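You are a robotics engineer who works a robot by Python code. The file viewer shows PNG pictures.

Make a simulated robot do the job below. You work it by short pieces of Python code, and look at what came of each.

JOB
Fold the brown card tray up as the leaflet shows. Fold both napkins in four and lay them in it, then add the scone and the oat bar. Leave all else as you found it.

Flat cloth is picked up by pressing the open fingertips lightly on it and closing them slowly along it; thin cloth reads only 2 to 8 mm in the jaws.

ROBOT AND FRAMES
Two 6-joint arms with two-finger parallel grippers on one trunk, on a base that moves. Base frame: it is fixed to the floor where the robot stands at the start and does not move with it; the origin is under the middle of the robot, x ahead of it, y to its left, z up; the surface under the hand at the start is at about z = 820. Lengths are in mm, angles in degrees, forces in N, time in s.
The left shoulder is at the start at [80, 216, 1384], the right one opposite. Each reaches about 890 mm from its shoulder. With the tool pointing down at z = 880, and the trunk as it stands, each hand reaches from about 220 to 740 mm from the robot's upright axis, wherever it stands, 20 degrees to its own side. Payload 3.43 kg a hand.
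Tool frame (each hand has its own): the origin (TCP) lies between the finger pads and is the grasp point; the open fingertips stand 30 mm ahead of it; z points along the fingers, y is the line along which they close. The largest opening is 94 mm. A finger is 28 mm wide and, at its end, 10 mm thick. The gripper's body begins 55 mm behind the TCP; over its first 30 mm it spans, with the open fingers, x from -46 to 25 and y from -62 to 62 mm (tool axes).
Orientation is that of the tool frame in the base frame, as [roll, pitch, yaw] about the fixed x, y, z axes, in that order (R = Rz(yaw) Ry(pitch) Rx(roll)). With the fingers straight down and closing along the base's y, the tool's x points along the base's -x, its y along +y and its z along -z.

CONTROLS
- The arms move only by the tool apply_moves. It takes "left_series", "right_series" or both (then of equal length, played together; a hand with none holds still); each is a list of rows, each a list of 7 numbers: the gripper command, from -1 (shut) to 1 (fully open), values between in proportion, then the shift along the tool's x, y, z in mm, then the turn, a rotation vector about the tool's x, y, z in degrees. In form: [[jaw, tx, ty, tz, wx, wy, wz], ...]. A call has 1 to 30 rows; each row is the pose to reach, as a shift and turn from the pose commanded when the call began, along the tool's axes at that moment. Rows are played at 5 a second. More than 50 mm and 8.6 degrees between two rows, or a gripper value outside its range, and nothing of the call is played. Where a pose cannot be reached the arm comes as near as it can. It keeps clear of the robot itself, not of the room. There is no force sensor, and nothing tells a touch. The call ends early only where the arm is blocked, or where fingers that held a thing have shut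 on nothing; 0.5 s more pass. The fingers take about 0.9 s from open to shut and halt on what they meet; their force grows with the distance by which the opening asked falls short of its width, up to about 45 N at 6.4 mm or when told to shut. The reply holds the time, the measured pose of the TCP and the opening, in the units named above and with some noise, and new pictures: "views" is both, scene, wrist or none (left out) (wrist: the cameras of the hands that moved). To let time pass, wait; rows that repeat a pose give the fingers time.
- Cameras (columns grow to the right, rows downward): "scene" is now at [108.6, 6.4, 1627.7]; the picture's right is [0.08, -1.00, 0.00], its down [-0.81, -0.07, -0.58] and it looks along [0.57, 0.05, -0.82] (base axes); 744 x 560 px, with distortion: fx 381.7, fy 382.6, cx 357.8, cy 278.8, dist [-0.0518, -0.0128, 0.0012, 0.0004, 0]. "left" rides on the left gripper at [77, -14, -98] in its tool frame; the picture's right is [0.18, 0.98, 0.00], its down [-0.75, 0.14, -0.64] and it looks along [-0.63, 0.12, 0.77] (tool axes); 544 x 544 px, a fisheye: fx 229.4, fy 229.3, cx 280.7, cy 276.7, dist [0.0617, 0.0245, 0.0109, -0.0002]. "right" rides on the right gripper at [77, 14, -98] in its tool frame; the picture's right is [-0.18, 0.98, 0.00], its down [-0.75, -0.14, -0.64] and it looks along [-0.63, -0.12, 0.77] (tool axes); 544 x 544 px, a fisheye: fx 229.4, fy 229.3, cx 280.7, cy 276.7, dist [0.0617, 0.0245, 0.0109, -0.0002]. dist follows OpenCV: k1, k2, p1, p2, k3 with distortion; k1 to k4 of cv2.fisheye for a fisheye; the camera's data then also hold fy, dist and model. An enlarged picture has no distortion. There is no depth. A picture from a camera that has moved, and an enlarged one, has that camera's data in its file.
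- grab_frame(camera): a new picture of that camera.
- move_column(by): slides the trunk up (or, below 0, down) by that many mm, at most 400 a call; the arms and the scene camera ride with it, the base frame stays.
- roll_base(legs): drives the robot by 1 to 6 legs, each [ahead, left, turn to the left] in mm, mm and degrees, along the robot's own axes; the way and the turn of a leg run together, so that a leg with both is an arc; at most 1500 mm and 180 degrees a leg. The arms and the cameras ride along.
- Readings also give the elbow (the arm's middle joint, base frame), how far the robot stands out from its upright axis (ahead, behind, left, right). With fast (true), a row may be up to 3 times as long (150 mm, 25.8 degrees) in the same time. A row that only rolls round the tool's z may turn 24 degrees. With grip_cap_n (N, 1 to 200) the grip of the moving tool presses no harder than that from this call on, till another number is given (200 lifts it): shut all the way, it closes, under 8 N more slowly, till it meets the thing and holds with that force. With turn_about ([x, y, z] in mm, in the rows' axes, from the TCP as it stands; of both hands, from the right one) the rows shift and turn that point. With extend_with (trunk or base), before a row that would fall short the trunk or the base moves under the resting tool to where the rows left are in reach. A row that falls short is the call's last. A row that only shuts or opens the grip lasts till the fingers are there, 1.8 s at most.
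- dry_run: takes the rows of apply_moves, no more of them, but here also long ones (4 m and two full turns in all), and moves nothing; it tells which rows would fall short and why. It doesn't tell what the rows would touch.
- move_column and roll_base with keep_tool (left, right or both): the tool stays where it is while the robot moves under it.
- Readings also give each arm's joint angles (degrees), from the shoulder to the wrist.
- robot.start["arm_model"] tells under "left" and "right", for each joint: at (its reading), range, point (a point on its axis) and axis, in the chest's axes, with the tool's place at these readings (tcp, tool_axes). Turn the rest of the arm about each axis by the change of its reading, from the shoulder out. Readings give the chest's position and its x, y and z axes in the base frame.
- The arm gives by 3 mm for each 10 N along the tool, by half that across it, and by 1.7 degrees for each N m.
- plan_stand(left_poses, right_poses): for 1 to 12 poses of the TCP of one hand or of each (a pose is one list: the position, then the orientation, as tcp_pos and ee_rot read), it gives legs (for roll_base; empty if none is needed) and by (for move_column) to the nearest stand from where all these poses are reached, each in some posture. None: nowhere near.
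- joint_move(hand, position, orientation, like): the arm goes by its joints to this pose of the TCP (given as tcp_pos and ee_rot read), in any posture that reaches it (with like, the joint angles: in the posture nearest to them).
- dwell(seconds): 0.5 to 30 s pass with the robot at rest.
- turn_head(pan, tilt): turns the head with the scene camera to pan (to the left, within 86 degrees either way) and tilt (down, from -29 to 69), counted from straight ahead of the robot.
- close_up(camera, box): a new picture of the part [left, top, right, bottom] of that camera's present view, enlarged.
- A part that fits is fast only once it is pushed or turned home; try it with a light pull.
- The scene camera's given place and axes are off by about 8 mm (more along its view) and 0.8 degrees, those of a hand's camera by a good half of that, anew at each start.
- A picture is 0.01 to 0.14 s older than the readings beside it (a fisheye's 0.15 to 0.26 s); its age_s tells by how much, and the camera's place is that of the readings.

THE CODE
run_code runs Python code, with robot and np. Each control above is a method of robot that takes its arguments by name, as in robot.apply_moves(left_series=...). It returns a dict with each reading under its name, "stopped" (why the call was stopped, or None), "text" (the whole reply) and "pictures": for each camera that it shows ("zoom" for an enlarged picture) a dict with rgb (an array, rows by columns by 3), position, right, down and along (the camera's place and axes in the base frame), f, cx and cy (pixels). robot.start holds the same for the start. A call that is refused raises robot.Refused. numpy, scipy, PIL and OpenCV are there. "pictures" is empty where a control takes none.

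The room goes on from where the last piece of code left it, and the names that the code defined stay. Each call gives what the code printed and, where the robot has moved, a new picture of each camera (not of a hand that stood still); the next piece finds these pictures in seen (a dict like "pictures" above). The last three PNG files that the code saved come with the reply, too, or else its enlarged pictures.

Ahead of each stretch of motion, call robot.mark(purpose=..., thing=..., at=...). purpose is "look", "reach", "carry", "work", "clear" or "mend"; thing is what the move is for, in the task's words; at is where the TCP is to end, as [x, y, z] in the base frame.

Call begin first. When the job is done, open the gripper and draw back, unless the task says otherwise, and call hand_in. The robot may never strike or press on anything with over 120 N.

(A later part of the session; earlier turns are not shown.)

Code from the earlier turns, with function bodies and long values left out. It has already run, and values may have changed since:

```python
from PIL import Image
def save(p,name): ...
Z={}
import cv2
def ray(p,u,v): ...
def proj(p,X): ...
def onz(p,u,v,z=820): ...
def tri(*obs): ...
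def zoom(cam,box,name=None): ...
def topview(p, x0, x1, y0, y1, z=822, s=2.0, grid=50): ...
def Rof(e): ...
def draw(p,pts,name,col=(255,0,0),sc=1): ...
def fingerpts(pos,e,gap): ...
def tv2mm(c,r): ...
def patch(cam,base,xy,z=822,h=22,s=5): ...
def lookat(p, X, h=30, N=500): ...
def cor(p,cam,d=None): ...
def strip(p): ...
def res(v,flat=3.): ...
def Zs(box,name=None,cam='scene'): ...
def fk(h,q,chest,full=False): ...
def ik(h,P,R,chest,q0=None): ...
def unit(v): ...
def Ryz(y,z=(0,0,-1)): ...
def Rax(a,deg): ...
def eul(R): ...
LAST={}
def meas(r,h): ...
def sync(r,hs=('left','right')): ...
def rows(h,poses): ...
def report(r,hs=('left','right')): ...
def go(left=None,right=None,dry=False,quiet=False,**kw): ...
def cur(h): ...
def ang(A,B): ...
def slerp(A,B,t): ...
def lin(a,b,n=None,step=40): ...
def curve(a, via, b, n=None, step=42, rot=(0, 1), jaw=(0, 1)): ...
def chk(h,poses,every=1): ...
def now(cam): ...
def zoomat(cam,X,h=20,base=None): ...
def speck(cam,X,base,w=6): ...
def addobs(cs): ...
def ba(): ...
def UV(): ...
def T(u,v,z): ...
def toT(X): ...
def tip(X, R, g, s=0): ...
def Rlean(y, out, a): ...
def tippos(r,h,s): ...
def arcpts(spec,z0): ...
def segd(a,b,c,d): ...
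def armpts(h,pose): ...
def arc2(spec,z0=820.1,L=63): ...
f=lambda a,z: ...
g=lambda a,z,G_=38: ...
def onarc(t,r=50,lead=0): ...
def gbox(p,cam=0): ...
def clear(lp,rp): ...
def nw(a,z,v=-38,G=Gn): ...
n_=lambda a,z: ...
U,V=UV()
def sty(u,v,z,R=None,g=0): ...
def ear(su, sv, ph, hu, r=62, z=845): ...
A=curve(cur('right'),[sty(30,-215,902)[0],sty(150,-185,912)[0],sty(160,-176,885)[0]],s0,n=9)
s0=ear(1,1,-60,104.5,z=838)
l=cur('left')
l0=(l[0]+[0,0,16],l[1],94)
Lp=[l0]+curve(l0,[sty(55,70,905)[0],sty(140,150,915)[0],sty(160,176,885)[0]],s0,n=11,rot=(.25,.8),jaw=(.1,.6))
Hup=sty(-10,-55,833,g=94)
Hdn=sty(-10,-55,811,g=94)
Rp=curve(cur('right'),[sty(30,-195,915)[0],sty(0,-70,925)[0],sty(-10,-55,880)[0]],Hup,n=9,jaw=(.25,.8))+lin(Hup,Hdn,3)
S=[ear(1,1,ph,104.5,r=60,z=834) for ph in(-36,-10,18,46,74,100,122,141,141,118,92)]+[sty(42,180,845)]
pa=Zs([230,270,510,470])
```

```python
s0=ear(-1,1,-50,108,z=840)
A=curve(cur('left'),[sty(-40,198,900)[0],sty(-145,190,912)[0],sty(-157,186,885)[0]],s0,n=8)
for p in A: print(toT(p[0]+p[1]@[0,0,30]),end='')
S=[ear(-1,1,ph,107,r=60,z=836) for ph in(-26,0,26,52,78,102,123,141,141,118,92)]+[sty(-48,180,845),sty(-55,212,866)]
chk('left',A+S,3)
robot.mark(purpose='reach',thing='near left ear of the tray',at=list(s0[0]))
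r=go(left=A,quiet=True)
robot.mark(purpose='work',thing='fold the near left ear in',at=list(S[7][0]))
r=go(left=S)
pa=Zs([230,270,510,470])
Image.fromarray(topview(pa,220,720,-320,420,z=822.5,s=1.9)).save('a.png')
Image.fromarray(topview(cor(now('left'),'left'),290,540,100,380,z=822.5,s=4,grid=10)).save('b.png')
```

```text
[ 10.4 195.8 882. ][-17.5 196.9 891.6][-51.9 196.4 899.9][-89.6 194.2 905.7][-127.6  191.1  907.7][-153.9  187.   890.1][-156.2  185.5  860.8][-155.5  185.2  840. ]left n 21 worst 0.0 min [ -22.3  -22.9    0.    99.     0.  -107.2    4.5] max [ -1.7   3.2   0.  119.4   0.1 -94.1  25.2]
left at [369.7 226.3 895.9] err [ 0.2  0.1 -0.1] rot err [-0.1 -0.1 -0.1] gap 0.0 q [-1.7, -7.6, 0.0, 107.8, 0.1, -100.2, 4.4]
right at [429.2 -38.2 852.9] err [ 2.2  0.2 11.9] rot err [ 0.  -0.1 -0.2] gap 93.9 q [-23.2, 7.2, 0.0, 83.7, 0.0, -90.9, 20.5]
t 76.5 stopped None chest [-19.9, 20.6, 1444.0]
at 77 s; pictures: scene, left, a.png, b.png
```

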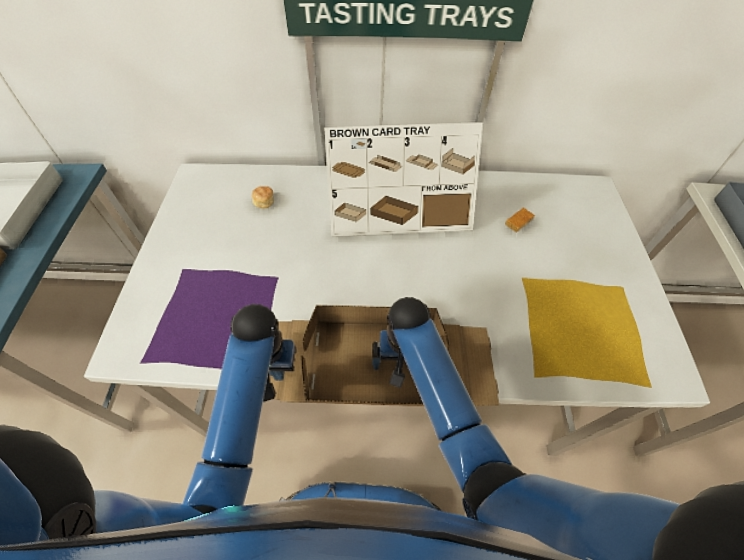

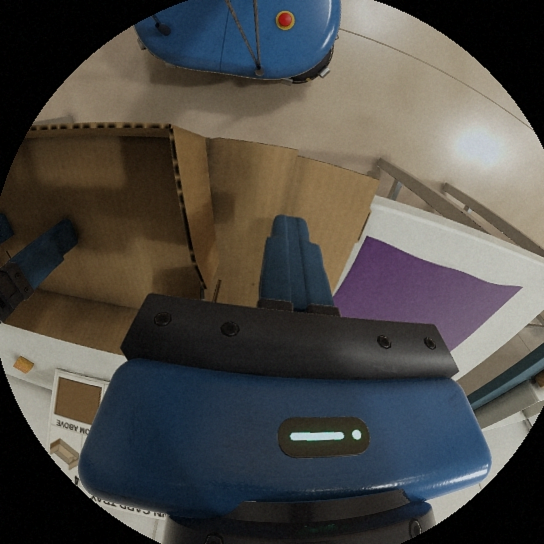

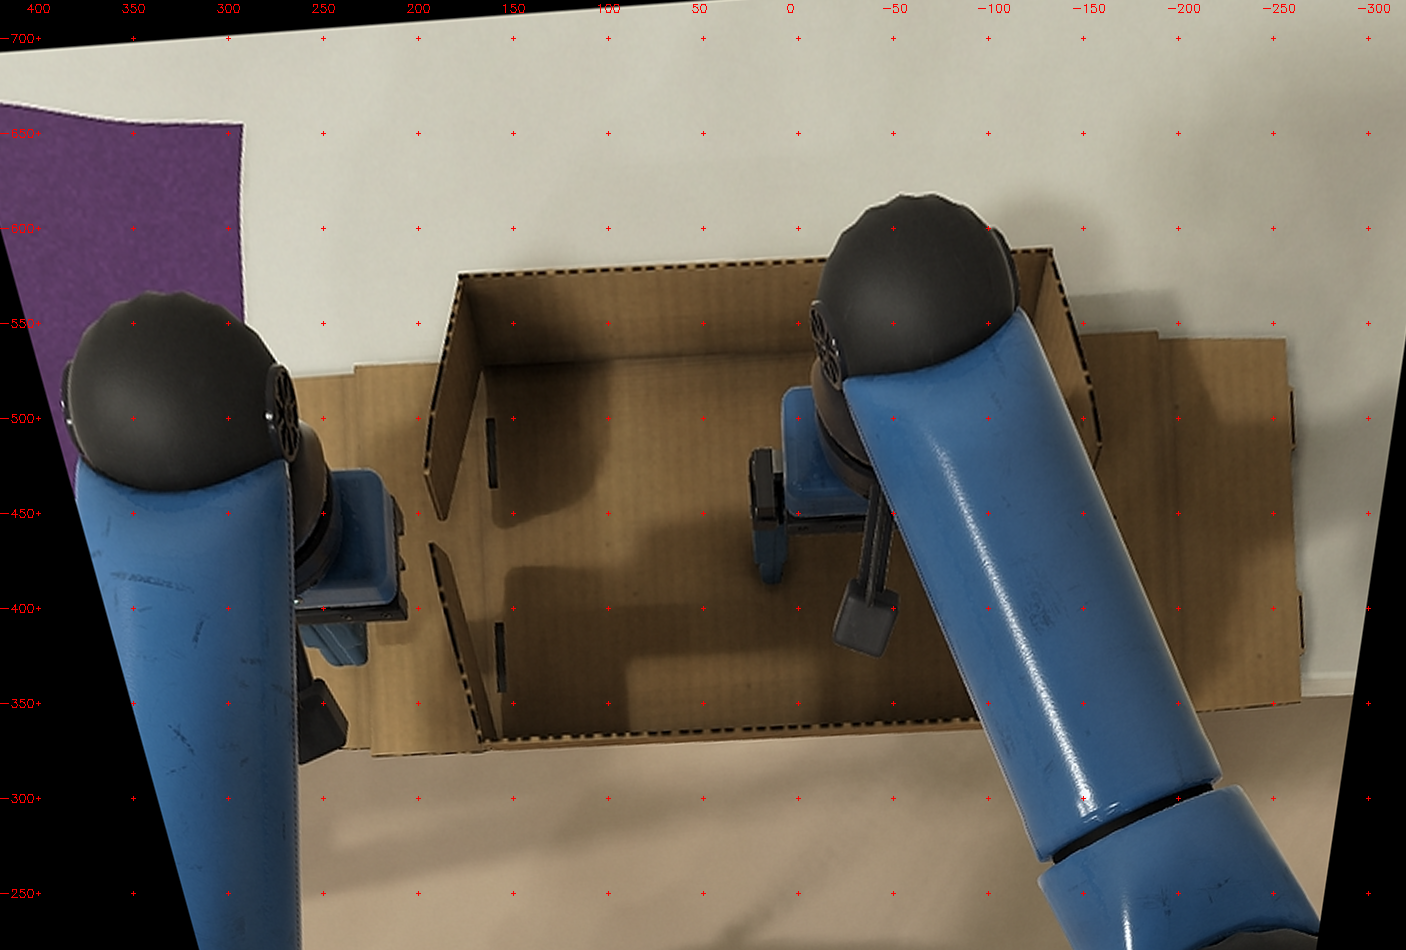

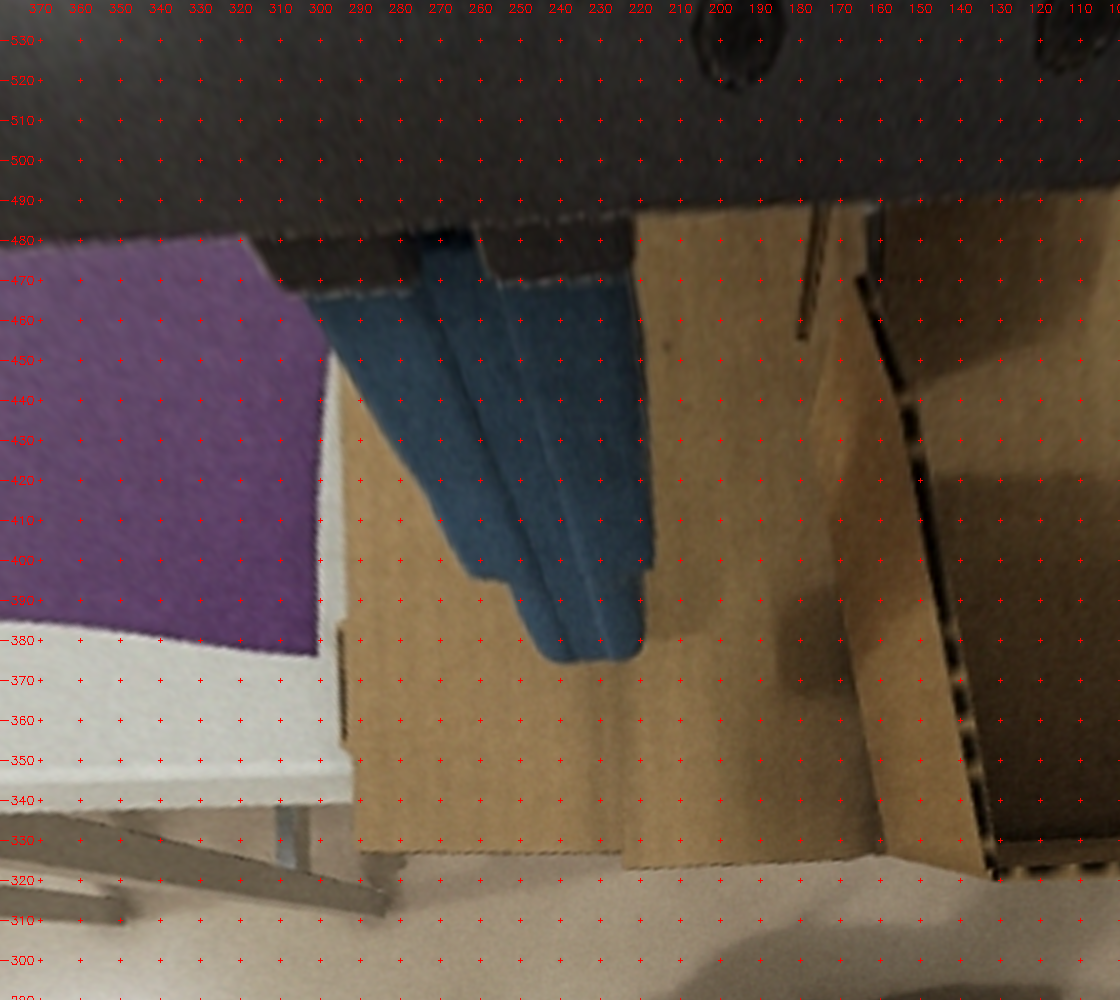

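```python
def endpose(sv,w,z,u,a,g,ref):
    # sv +1 left end, -1 right end; w outward from the end crease; ref: 'c' tip centre, 'o' outer pad corner, 'q' ball of the inner fingertip
    out=sv*V;R=Rlean(V,out,a);X=T(u,sv*(147.4+w),z)
    if ref=='c': return tip(X,R,g,0)
    if ref=='o': return tip(X,R,g,sv)
    if ref=='i': return tip(X,R,g,-sv)
    return tip(X+R@np.array([0,sv*5,5.]),R,g,-sv)
E=lambda *a: endpose(1,*a)
s0=E(146,806,-91,35,0,'c')
A=curve(cur('left'),[E(135,868,-85,25,0,'c')[0],E(150,845,-91,35,0,'c')[0]],s0,n=7,rot=(0,.72))
for p in A: print(toT(p[0]+p[1]@[0,0,30]),end='')
B=[E(133,807,-91,35,0,'c'),E(131.8,825,-91,35,0,'c'),E(127,845,-87,35,0,'c'),E(118,866,-85,36,0,'c'),E(106.5,885,-85,43,0,'c')]
C=[E(88,901,-80,51,0,'q'),E(69,904,-62,59,25,'q'),E(48,910,-40,66,52,'q'),E(28,915,-18,70,52,'q'),E(24,866,-4,70,52,'o'),E(11,868,0,70,52,'o'),E(0.5,869,0,70,52,'o')]
chk('left',A+B+C,2)
def lowest(p):
    G=gbox(p,-14);m=G[:,0]>347.5-0.03*(G[:,1]-295)-2
    return round(G[m][:,2].min())
print([lowest(p) for p in A+B+C])
print([round(np.linalg.norm(b[0]-a[0])) for a,b in zip(A+B+C,(A+B+C)[1:])])
```

```text
[-60.2 222.9 866.1][-67.8 240.2 866.5][-76.7 261.4 866.6][-85.5 283.3 861.8][-90.2 294.6 843.3][-91.  295.  821.3][-91.  293.4 806. ]left n 19 worst 0.0 min [   5.6   -8.4    0.    65.4    7.1 -114.5  -34.3] max [  38.     8.7    0.   108.3   65.3 -100.3   -1.6]
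[865, 864, 862, 856, 874, 852, 836, 837, 855, 838, 859, 877, 885, 865, 845, 848, 855, 857, 858]
[22, 26, 27, 25, 22, 15, 13, 18, 21, 22, 19, 18, 24, 29, 31, 24, 14, 11]
at 77 s; pictures: none, as the robot has not moved
```

```python
robot.mark(purpose='reach',thing='left end flap of the tray',at=list(s0[0]))
r=go(left=A,quiet=True)
robot.mark(purpose='work',thing='fold the left end wall up',at=list(C[-1][0]))
r=go(left=B)
pa=Zs([220,290,380,430],'a')
```

```text
left at [336.1 287.2 907.5] err [-0.5  0.1  0.6] rot err [ 0.2 -0.2 -0.2] gap 0.0 q [35.4, -4.3, 0.0, 96.9, 38.6, -113.6, -23.6]
right at [429.3 -38.2 852.9] err [ 2.3  0.2 11.9] rot err [ 0.  -0.1 -0.2] gap 93.9 q [-23.1, 7.2, 0.0, 83.7, 0.0, -90.9, 20.5]
t 79.8 stopped None chest [-19.9, 21.1, 1443.9]
at 80 s; pictures: scene, left, a.png
```

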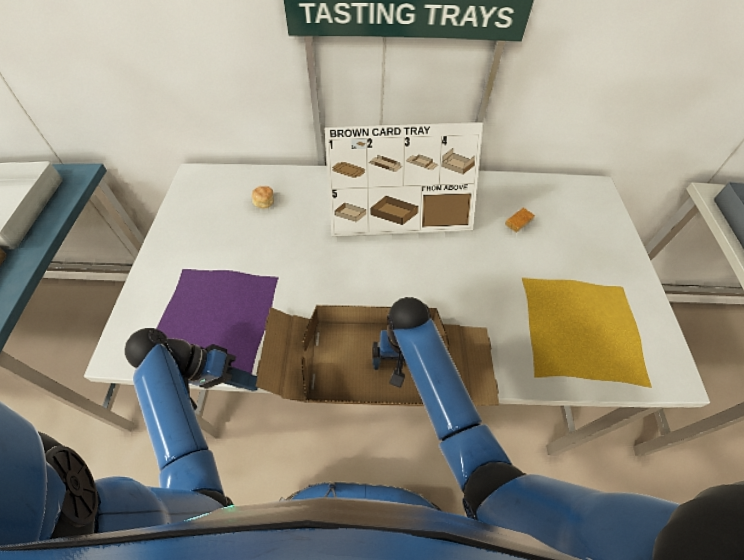

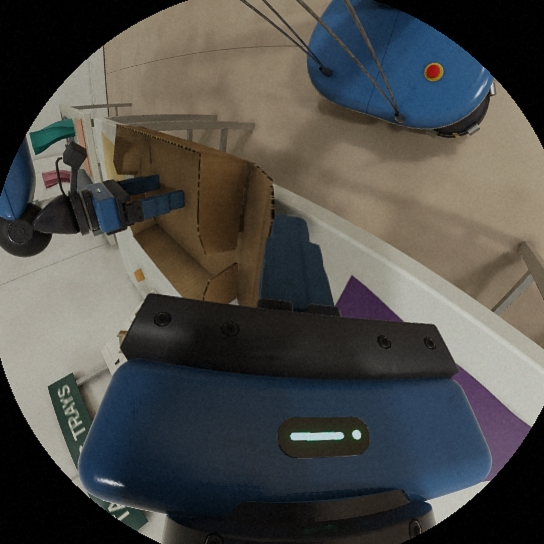

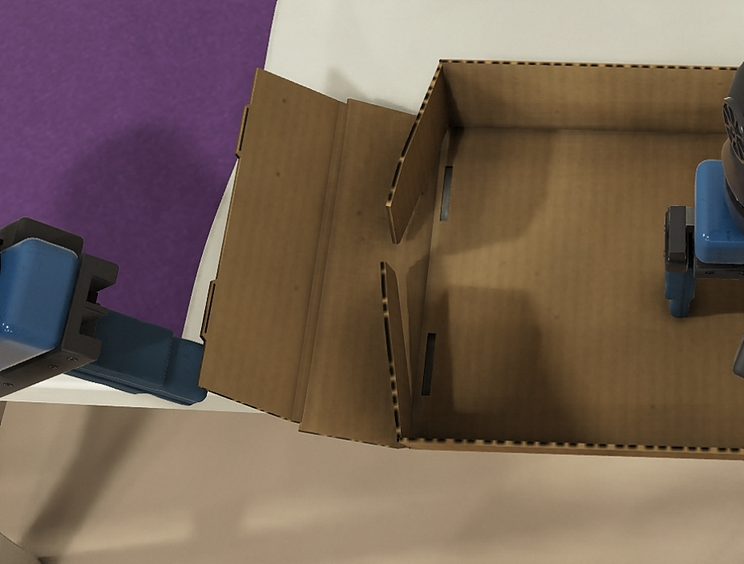

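```python
def sideview(p,sv,u,w0=-80,w1=150,z0=800,z1=970,s=4.5):
    H=int((z1-z0)*s);W=int((w1-w0)*s)
    ww,zz=np.meshgrid(w0+(np.arange(W)+.5)/s,z1-(np.arange(H)+.5)/s)
    P=T(u,0,0)+np.outer(sv*(147.4+ww.ravel()),V)+np.outer(zz.ravel(),[0,0,1])
    uv=proj(p,P).astype(np.float32)
    im=np.ascontiguousarray(cv2.remap(p['rgb'],uv[:,0].reshape(H,W),uv[:,1].reshape(H,W),cv2.INTER_CUBIC))
    for w in np.arange(np.ceil(w0/10)*10,w1,10):
        c=int((w-w0)*s);cv2.putText(im,str(int(w)),(c-10,12),0,.35,(255,0,0),1)
        for z in np.arange(np.ceil(z0/10)*10,z1,10): cv2.drawMarker(im,(c,int((z1-z)*s)),(255,0,0),cv2.MARKER_CROSS,3,1)
    for z in np.arange(np.ceil(z0/10)*10,z1,10): cv2.putText(im,str(int(z)),(0,int((z1-z)*s)+4),0,.35,(255,0,0),1)
    return im
p=Zs([150,120,350,320],None,'left')
Image.fromarray(sideview(p,1,-98)).save('b.png')
```

```text
at 80 s; pictures: b.png
```

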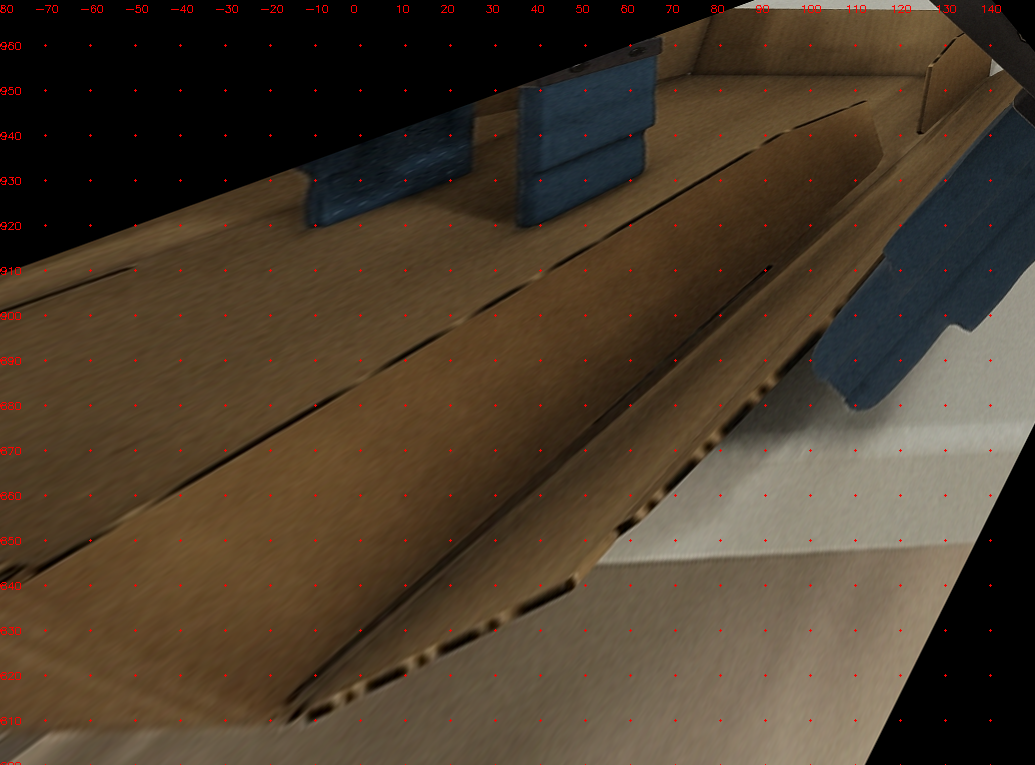

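```python
r=go(left=C)
pa=Zs([220,290,380,430],'a')
p=Zs([150,100,380,320],'b','left')
```

```text
left at [427.  185.2 904.7] err [0.5 1.2 1. ] rot err [-0.3 -0.3 -0.2] gap 51.7 q [21.7, 7.9, 0.0, 67.3, 65.5, -102.1, -21.0]
right at [429.3 -38.1 852.9] err [ 2.3  0.3 11.9] rot err [ 0.  -0.2 -0.2] gap 93.9 q [-23.1, 7.2, 0.0, 83.6, 0.0, -90.8, 20.5]
t 81.6 stopped None chest [-20.3, 21.3, 1444.0]
at 82 s; pictures: scene, left, a.png, b.png
```

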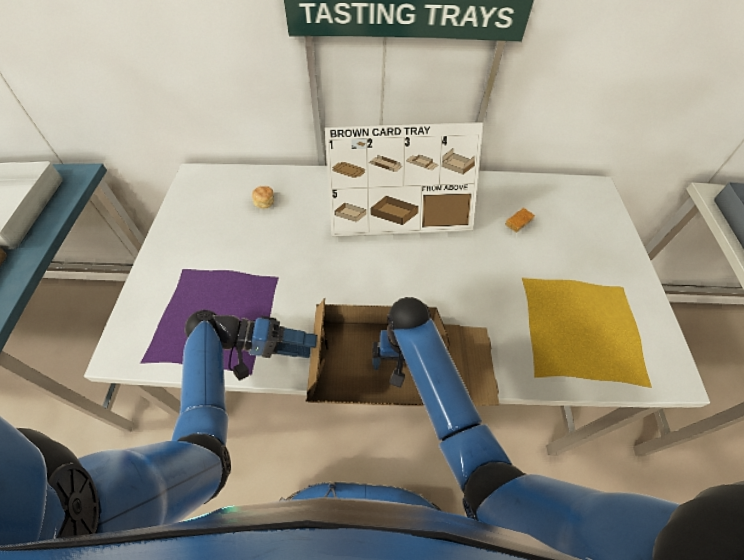

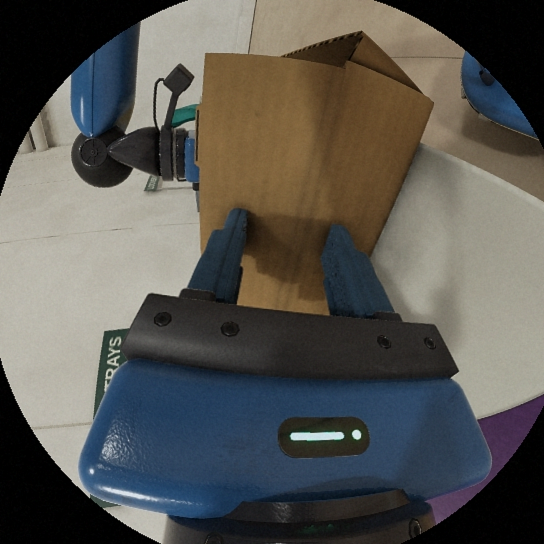

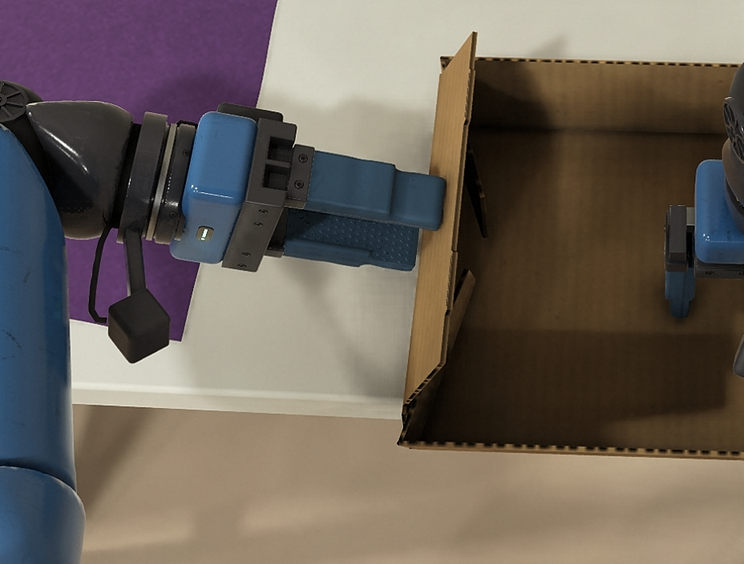

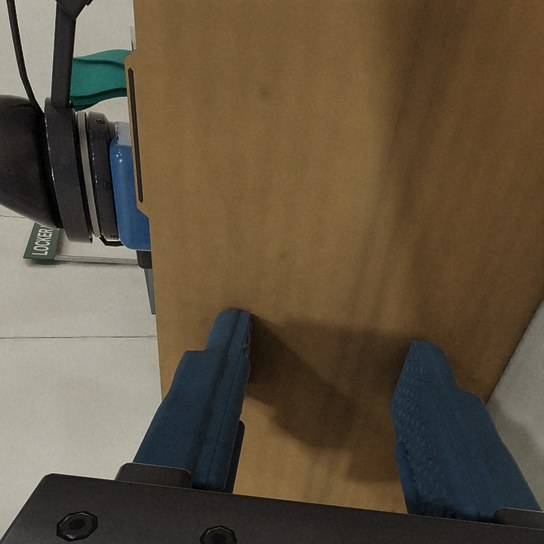

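```python
D=[E(0.3,869,0,a,52,'o') for a in(62,54,46,38,30,22)]
chk('left',D,2);print(clear(D[-1],cur('right')))
robot.mark(purpose='work',thing='fold the left inner wall over the ears',at=list(D[-1][0]))
r=go(left=D)
pa=Zs([220,290,380,430],'a')
p=Zs([120,60,380,320],'b','left')
p=Zs([390,130,544,400],'c','right')
```

```text
left n 6 worst 0.0 min [  -1.2    1.     0.    75.9   22.1 -100.   -15.6] max [ 19.1   5.2   0.   97.8  59.3 -96.6   7.1]
{'axes': 227, 'grip': 78, 'ik': (0.0, 0.0)}
left at [428.2 153.4 910.3] err [0.2 1.7 3.7] rot err [-0.2 -0.1 -0.3] gap 51.4 q [-0.9, 1.3, 0.0, 98.3, 22.4, -97.6, 6.7]
right at [429.2 -38.1 852.9] err [ 2.2  0.3 11.9] rot err [ 0.  -0.2 -0.2] gap 93.9 q [-23.1, 7.2, 0.0, 83.5, 0.0, -90.7, 20.5]
t 83.2 stopped None chest [-21.1, 21.3, 1444.0]
at 84 s; pictures: scene, left, a.png, b.png, c.png
```

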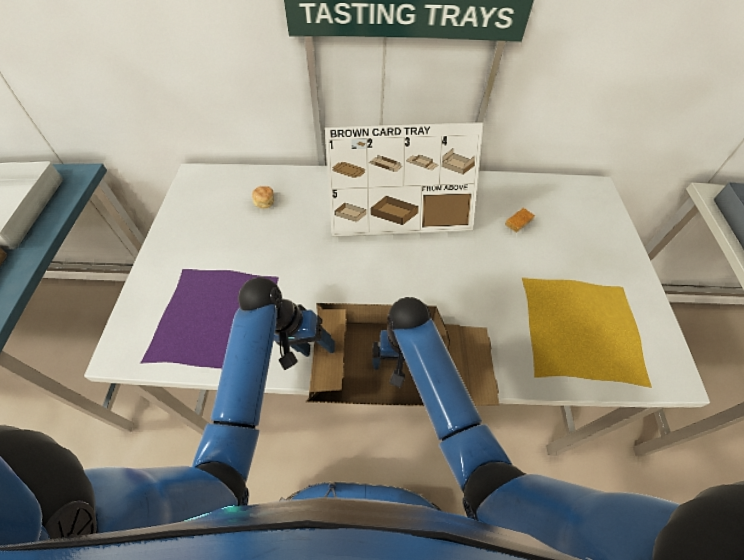

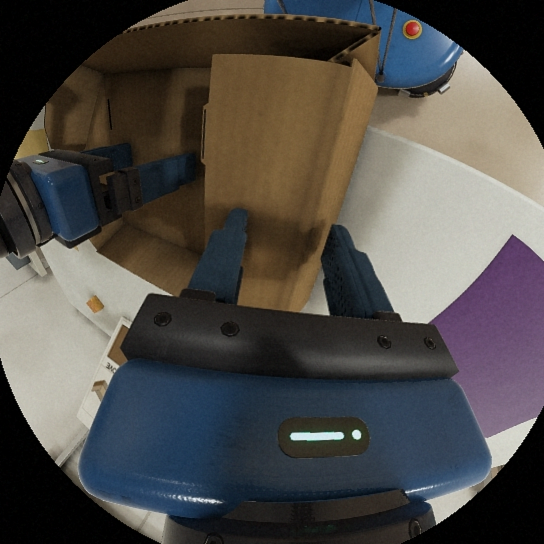

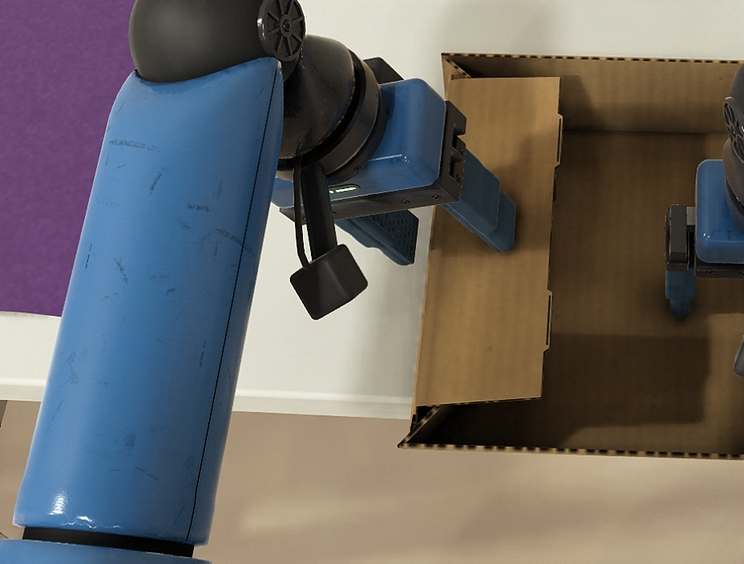

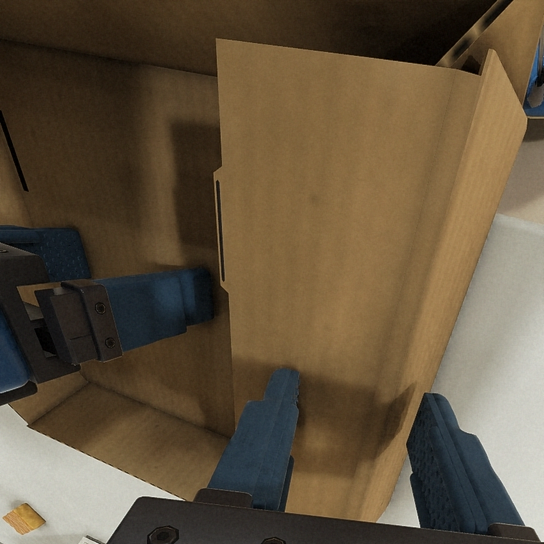

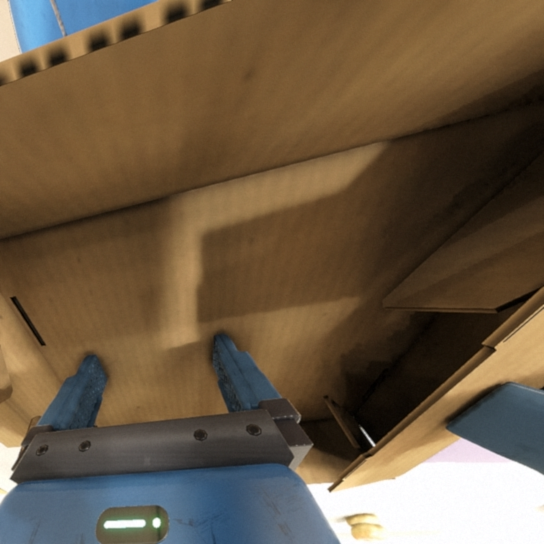

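```python
p=Zs([290,290,360,420],'a')
pa=Z['a'];pc=Z['c'];pb=Z['b']
p0=Zs([220,290,380,430])
for uv,z in [((403,445),881),((441,406),886),((443,55),881),((468,77),886),((558,77),889),((542,397),889),((415,406),888),((413,425),886)]:
    q=toT(onz(p0,*uv,z));print(uv,q,'w',round(q[1]-147.4,1))
for uv,z in [((384,305),845),((497,311),888),((326,396),845)]:
    for dz in(-8,0,8):
        q=toT(onz(pc,*uv,z+dz));print(uv,q,'w',round(q[1]-147.4,1))
```

```text
(403, 445) [-118.3  143.5  881. ] w -3.9
(441, 406) [-98.8 124.9 886. ] w -22.5
(443, 55) [117.2 144.3 881. ] w -3.1
(468, 77) [ 99.5 127.2 886. ] w -20.2
(558, 77) [ 99.3  73.1 889. ] w -74.3
(542, 397) [-93.5  71.9 889. ] w -75.5
(415, 406) [-99.9 138.3 888. ] w -9.1
(413, 425) [-109.2  138.6  886. ] w -8.8
(384, 305) [-29.7  89.5 837. ] w -57.9
(384, 305) [-33.6  80.7 845. ] w -66.7
(384, 305) [-37.4  71.8 853. ] w -75.6
(497, 311) [-40.3  86.  880. ] w -61.4
(497, 311) [-45.3  72.4 888. ] w -75.0
(497, 311) [-50.2  58.7 896. ] w -88.7
(326, 396) [ 45.7  86.3 837. ] w -61.1
(326, 396) [ 36.7  77.7 845. ] w -69.7
(326, 396) [ 27.7  69.1 853. ] w -78.3
at 84 s; pictures: a.png
```

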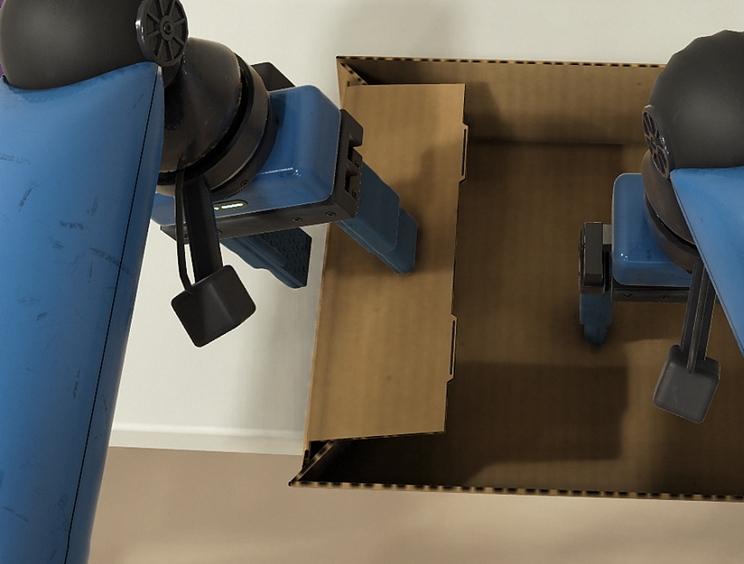

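```python
def ti(r,sv=1):
    h='left' if sv==1 else 'right'
    a=toT(tippos(r,h,-sv));b=toT(tippos(r,h,sv))
    print('Pi w,z',round(sv*a[1]-147.4,1),round(a[2],1),'Po w,z',round(sv*b[1]-147.4,1),round(b[2],1),'u',round(a[0],1))
ti(LAST['r'])
P=[E(-40,894,0,24,52,'i'),E(-34,902,0,27,52,'i'),E(-30,908,0,30,52,'i')]
robot.mark(purpose='mend',thing='let the left ears spring back to the end wall',at=list(P[-1][0]))
r=go(left=P);ti(r)
pa=Zs([220,290,380,430],'a')
p=Zs([390,130,544,400],'c','right')
```

```text
Pi w,z -46.0 892.2 Po w,z 1.6 872.8 u 0.1
left at [427.3 172.2 922.2] err [0.2 0.5 1.2] rot err [-0.1 -0.3 -0. ] gap 51.7 q [6.2, 0.9, 0.0, 98.6, 30.6, -99.8, 1.8]
right at [429.3 -38.1 852.9] err [ 2.3  0.3 11.9] rot err [ 0.  -0.2 -0.2] gap 93.9 q [-23.1, 7.2, 0.0, 83.7, 0.0, -90.8, 20.5]
t 85.0 stopped None chest [-20.1, 21.0, 1443.9]
Pi w,z -29.4 909.2 Po w,z 15.3 883.3 u 0.3
at 85 s; pictures: scene, left, a.png, c.png
```

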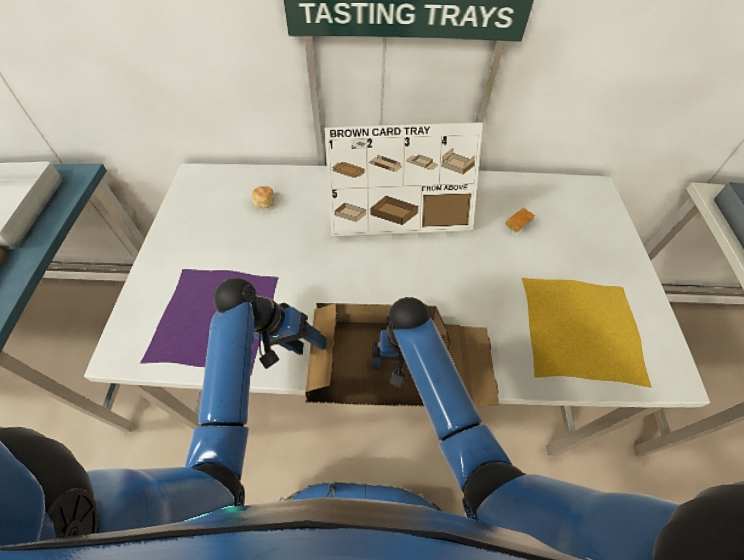

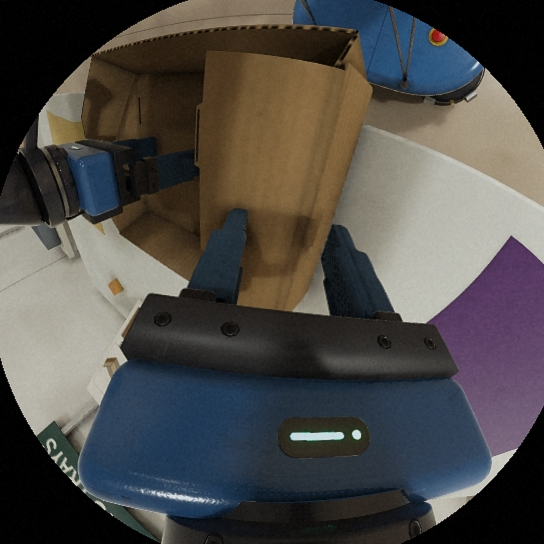

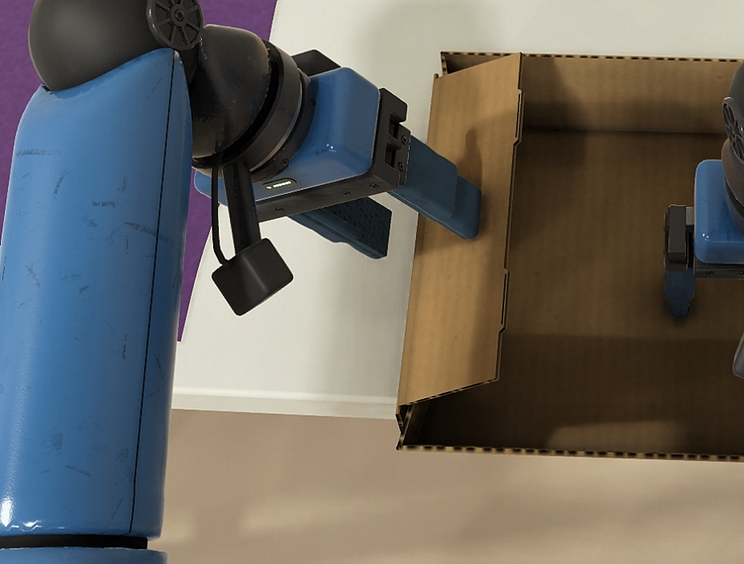

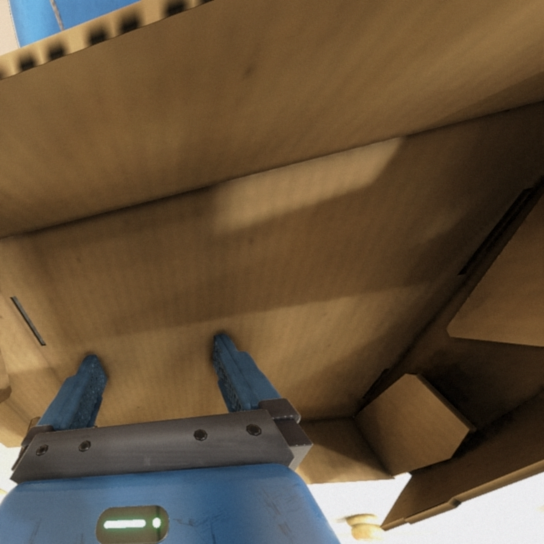

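```python
def lead(P,k=1):
    return [(p[0],p[1],P[min(i+k,len(P)-1)][2]) for i,p in enumerate(P)]
P=lead([E(-32,903,0,28,51,'i'),E(-33.5,897,0,25,47,'i'),E(-35,890,0,21,43,'i'),E(-35.5,882,0,16,39,'i')])
robot.mark(purpose='work',thing='fold the left inner wall over the ears',at=list(P[-1][0]))
r=go(left=P);ti(r)
pa=Zs([220,290,380,430],'a')
p=Zs([390,130,544,400],'c','right')
```

```text
left at [428.3 155.6 908.4] err [ 0.4 -0.2  2.9] rot err [-0.4 -0.3 -0.2] gap 39.2 q [-3.4, 1.4, 0.0, 99.0, 16.5, -98.2, 8.7]
right at [429.3 -38.1 852.9] err [ 2.3  0.3 11.9] rot err [ 0.  -0.2 -0.2] gap 93.9 q [-23.2, 7.2, 0.0, 83.6, 0.0, -90.8, 20.6]
t 86.1 stopped None chest [-20.6, 20.4, 1443.9]
Pi w,z -35.9 885.2 Po w,z 1.7 874.1 u 0.5
at 86 s; pictures: scene, left, a.png, c.png
```

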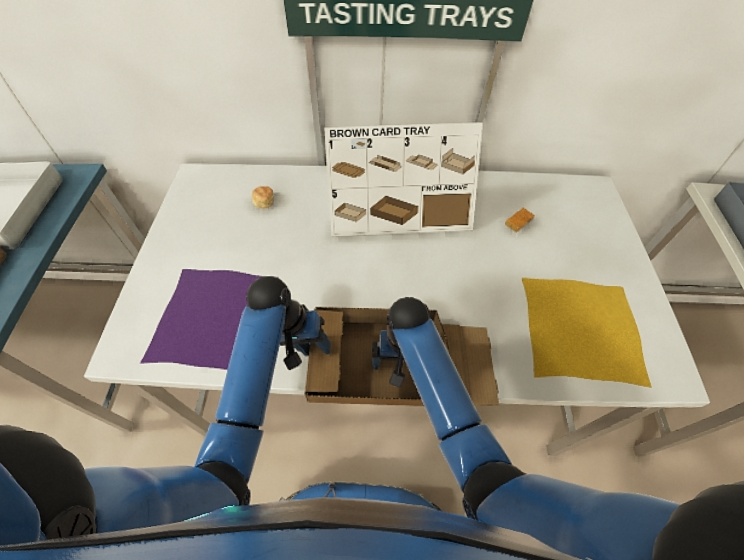

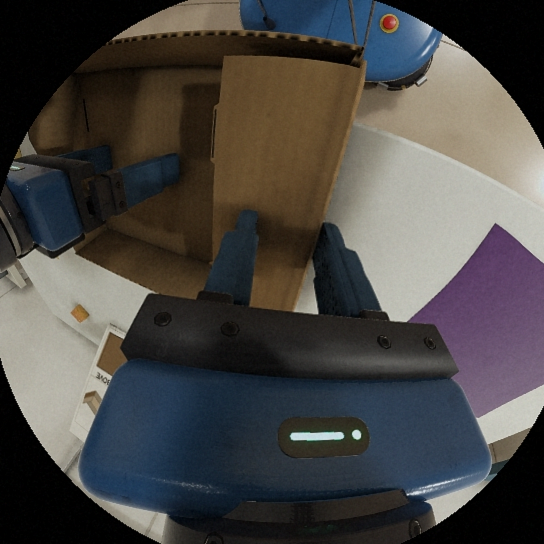

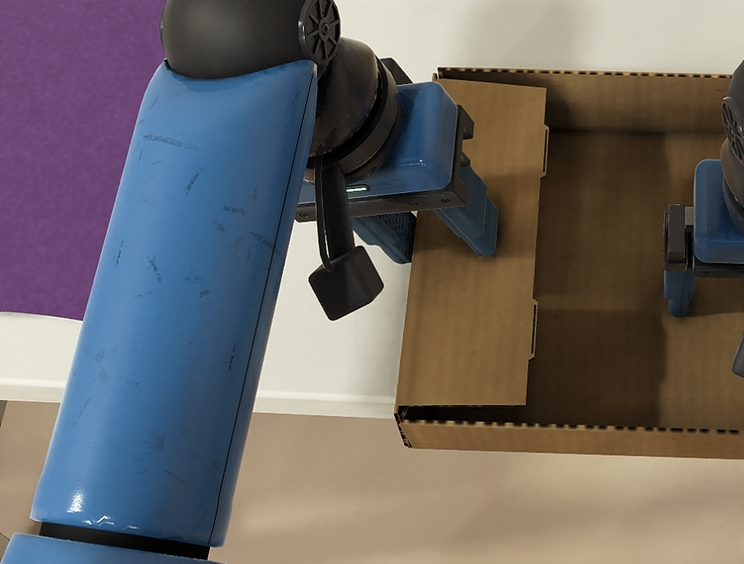

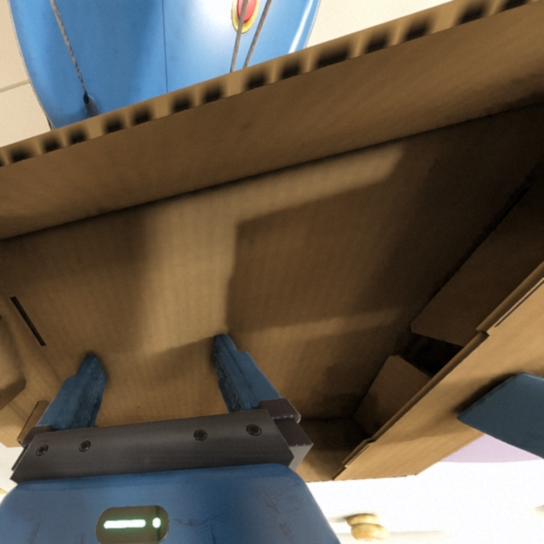

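```python
P=lead([E(-34,872.5,0,9,35,'i'),E(-29.4,865,0,2,29.5,'i'),E(-23,859,0,0,23,'i'),E(-15,854.5,0,0,15,'i'),E(-3,852,0,0,0,'c')])
P+=[P[-1]]*2
r=go(left=P);ti(r);print(r['text'])
pa=Zs([220,290,380,430],'a')
p=Zs([390,130,544,400],'c','right')
p=Zs([200,30,360,240],'b','left')
```

```text
left at [428.4 159.6 894.2] err [ 0.8 -1.6 12.2] rot err [-0.7 -0.3 -0.3] gap 14.8 q [-11.2, 3.0, 0.0, 96.0, 0.7, -98.8, 13.8]
right at [429.2 -38.2 852.9] err [ 2.2  0.2 11.9] rot err [ 0.  -0.4 -0.2] gap 93.8 q [-23.2, 7.4, 0.0, 83.3, -0.1, -90.5, 20.5]
t 87.8 stopped None chest [-22.6, 19.9, 1444.0]
Pi w,z -12.4 864.3 Po w,z 2.4 864.1 u 0.8
time_s: 87.8
left_tcp_pos: [428.4, 159.6, 894.2]
left_ee_rot: [-179.3, 0.3, -177.6]
left_finger_gap: 14.8
left_joint angles: [-11.2, 3.0, 0.0, 96.0, 0.7, -98.8, 13.8]
left_elbow: [118.0, 225.0, 1084.0]
right_tcp_pos: [429.2, -38.2, 852.9]
right_ee_rot: [-180.0, 0.4, -177.5]
right_finger_gap: 93.8
right_joint angles: [-23.2, 7.4, 0.0, 83.3, -0.1, -90.5, 20.5]
right_elbow: [139.0, -162.0, 1090.0]
left joints allow a turn about the tool's z of: [180.0, -150.0]
trunk travel left (down, up): [-775.0, 65.0]
robot x, y, heading: [-15.7, 17.9, -0.1]
stands out: [500.0, 360.0, 330.0, 330.0]
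chest position: [-22.6, 19.9, 1444.0]
chest axes: [[1.0, -0.002, 0.0045], [0.002, 1.0, 0.0007], [-0.0045, -0.0007, 1.0]]
head pan, tilt: [4.7, 54.8]
at 88 s; pictures: scene, left, a.png, c.png, b.png
```

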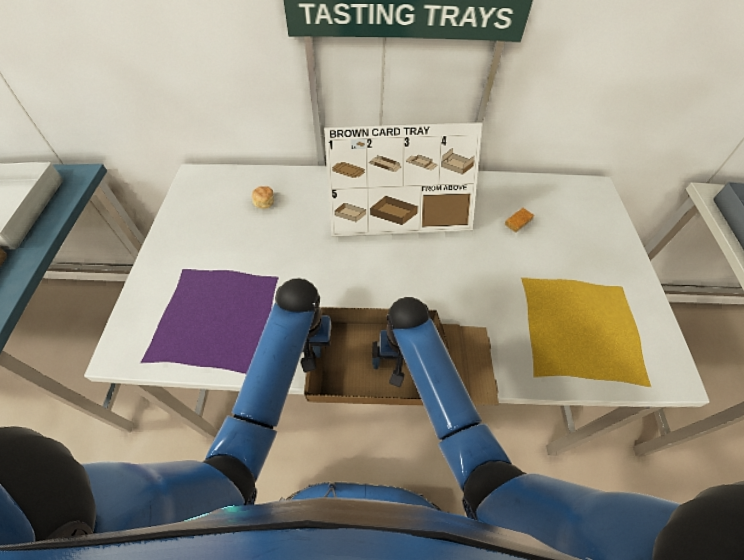

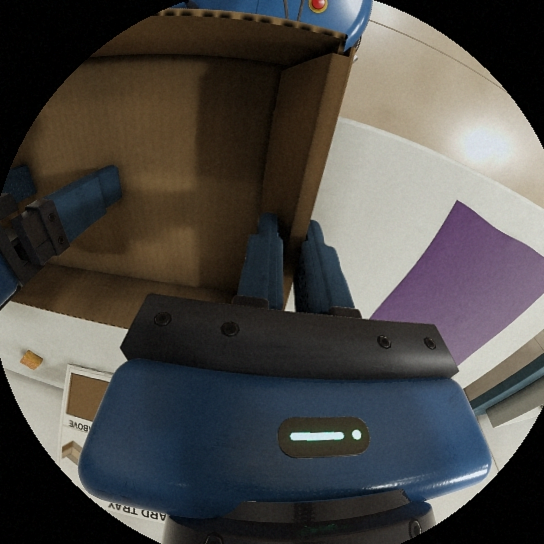

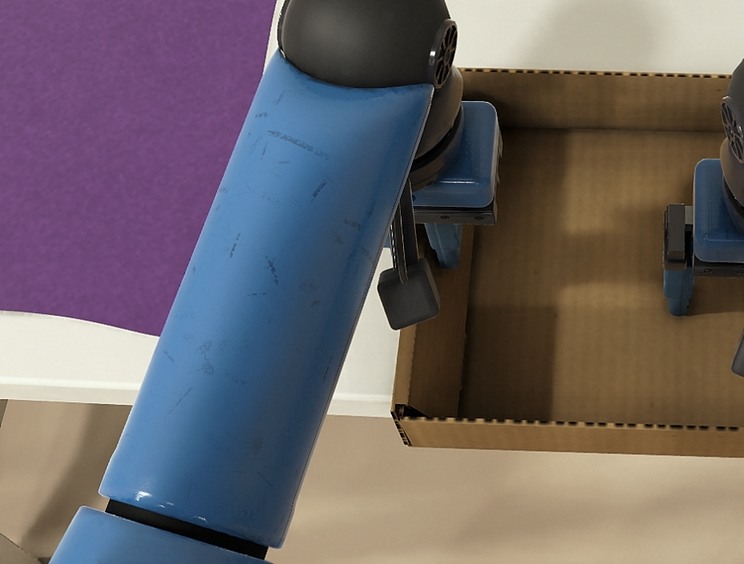

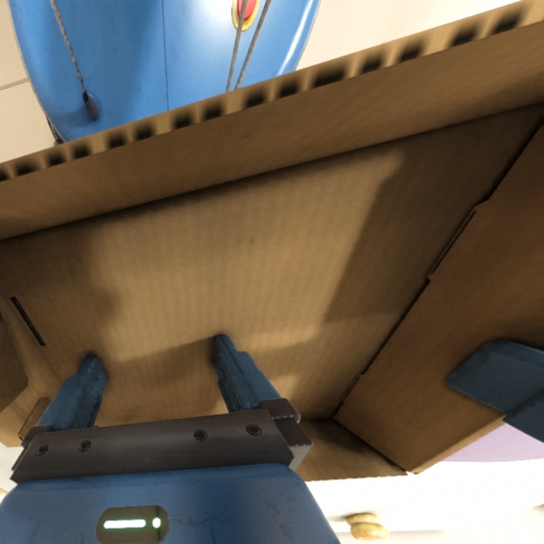

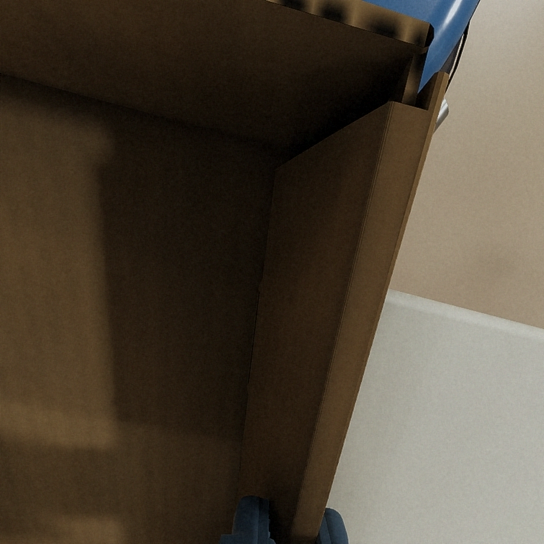

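```python
P=[E(-3.5,858,0,0,0,'c'),E(-3.5,864,0,0,0,'c'),E(-3.5,864.5,0,0,0,'c')]
r=go(left=P);ti(r);print(r['text'][:200])
p=Zs([440,160,544,330],'c','right')
p=Zs([200,30,360,240],'b','left')
```

```text
left at [428.4 160.  894.2] err [ 0.8 -0.7 -0.3] rot err [-0.9 -0.3 -0.3] gap 14.6 q [-11.2, 2.6, 0.0, 96.8, 0.9, -98.9, 13.8]
right at [429.4 -38.2 852.9] err [ 2.4  0.2 11.9] rot err [ 0.  -0.1 -0.2] gap 93.8 q [-23.2, 7.2, 0.0, 83.8, 0.0, -91.0, 20.5]
t 88.6 stopped None chest [-19.5, 20.7, 1443.6]
Pi w,z -12.0 864.3 Po w,z 2.6 864.1 u 0.9
time_s: 88.6
left_tcp_pos: [428.4, 160.0, 894.2]
left_ee_rot: [-179.1, 0.3, -177.6]
left_finger_gap: 14.6
left_joint angles: [-11.2, 2.6, 0.0, 96.8, 0.9, -98.9, 13.8]
left_elbow: [116.0, 226.0, 1083.0
at 89 s; pictures: scene, c.png, b.png
```

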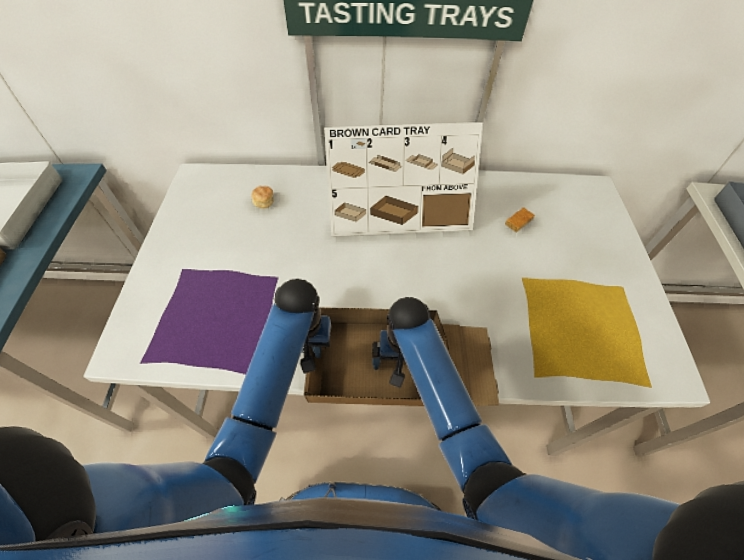

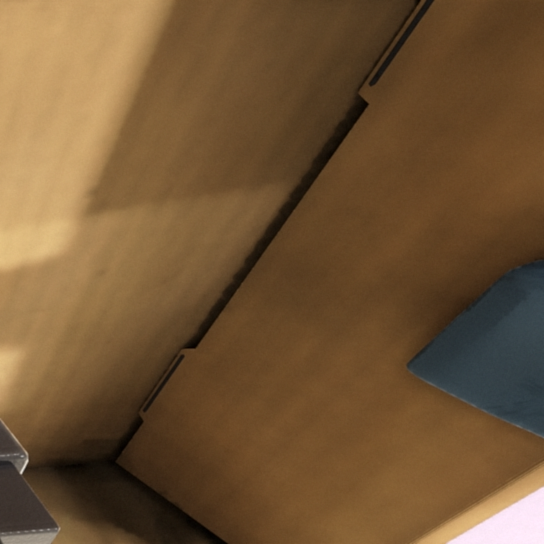

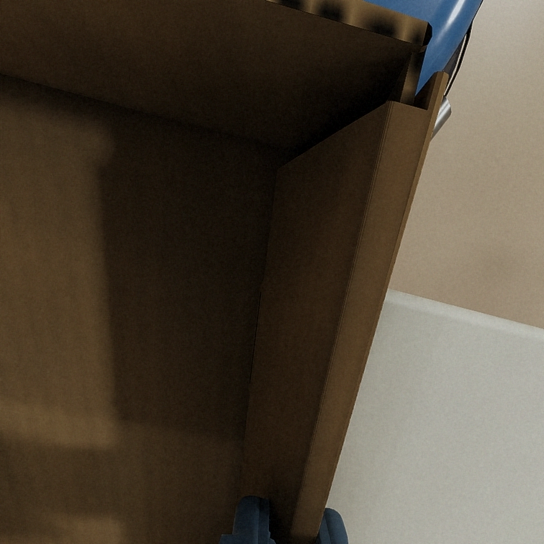

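```python
pc=Z['c'];pb=Z['b']
for uv in [(358,95),(180,349),(138,414),(368,104),(196,348),(116,462)]:
    print(uv,[ (lambda q:(round(q[0],1),round(q[1]-147.4,1)))(toT(onz(pc,*uv,z))) for z in(823,825.5,828)])
print(toT(onz(pb,276,168,825.5))-[0,147.4,0],toT(onz(pb,388,101,888))-[0,147.4,0],toT(onz(pb,428,110,888))-[0,147.4,0])
p=Zs([295,380,335,410],'a')
p=zoomat('right',T(-55,130,826),25);save(p,'b.png')
p=zoomat('left',T(-92,138,826),18);im=p['rgb'].astype(float);save({'rgb':np.clip(im*3,0,255).astype(np.uint8)},'c.png')
```

```text
(358, 95) [(np.float64(-36.7), np.float64(-26.5)), (np.float64(-37.7), np.float64(-29.5)), (np.float64(-38.6), np.float64(-32.6))]
(180, 349) [(np.float64(38.7), np.float64(-28.5)), (np.float64(36.3), np.float64(-31.6)), (np.float64(33.9), np.float64(-34.6))]
(138, 414) [(np.float64(69.9), np.float64(-28.1)), (np.float64(66.9), np.float64(-31.1)), (np.float64(63.9), np.float64(-34.2))]
(368, 104) [(np.float64(-34.2), np.float64(-22.7)), (np.float64(-35.1), np.float64(-25.8)), (np.float64(-36.1), np.float64(-29.0))]
(196, 348) [(np.float64(39.1), np.float64(-23.5)), (np.float64(36.7), np.float64(-26.6)), (np.float64(34.3), np.float64(-29.7))]
(116, 462) [(np.float64(99.0), np.float64(-24.0)), (np.float64(95.4), np.float64(-27.1)), (np.float64(91.9), np.float64(-30.2))]
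[-94.7 -25.4 825.5] [-95.7  -6.2 888. ] [-95.9   0.8 888. ]
at 89 s; pictures: a.png, b.png, c.png
```

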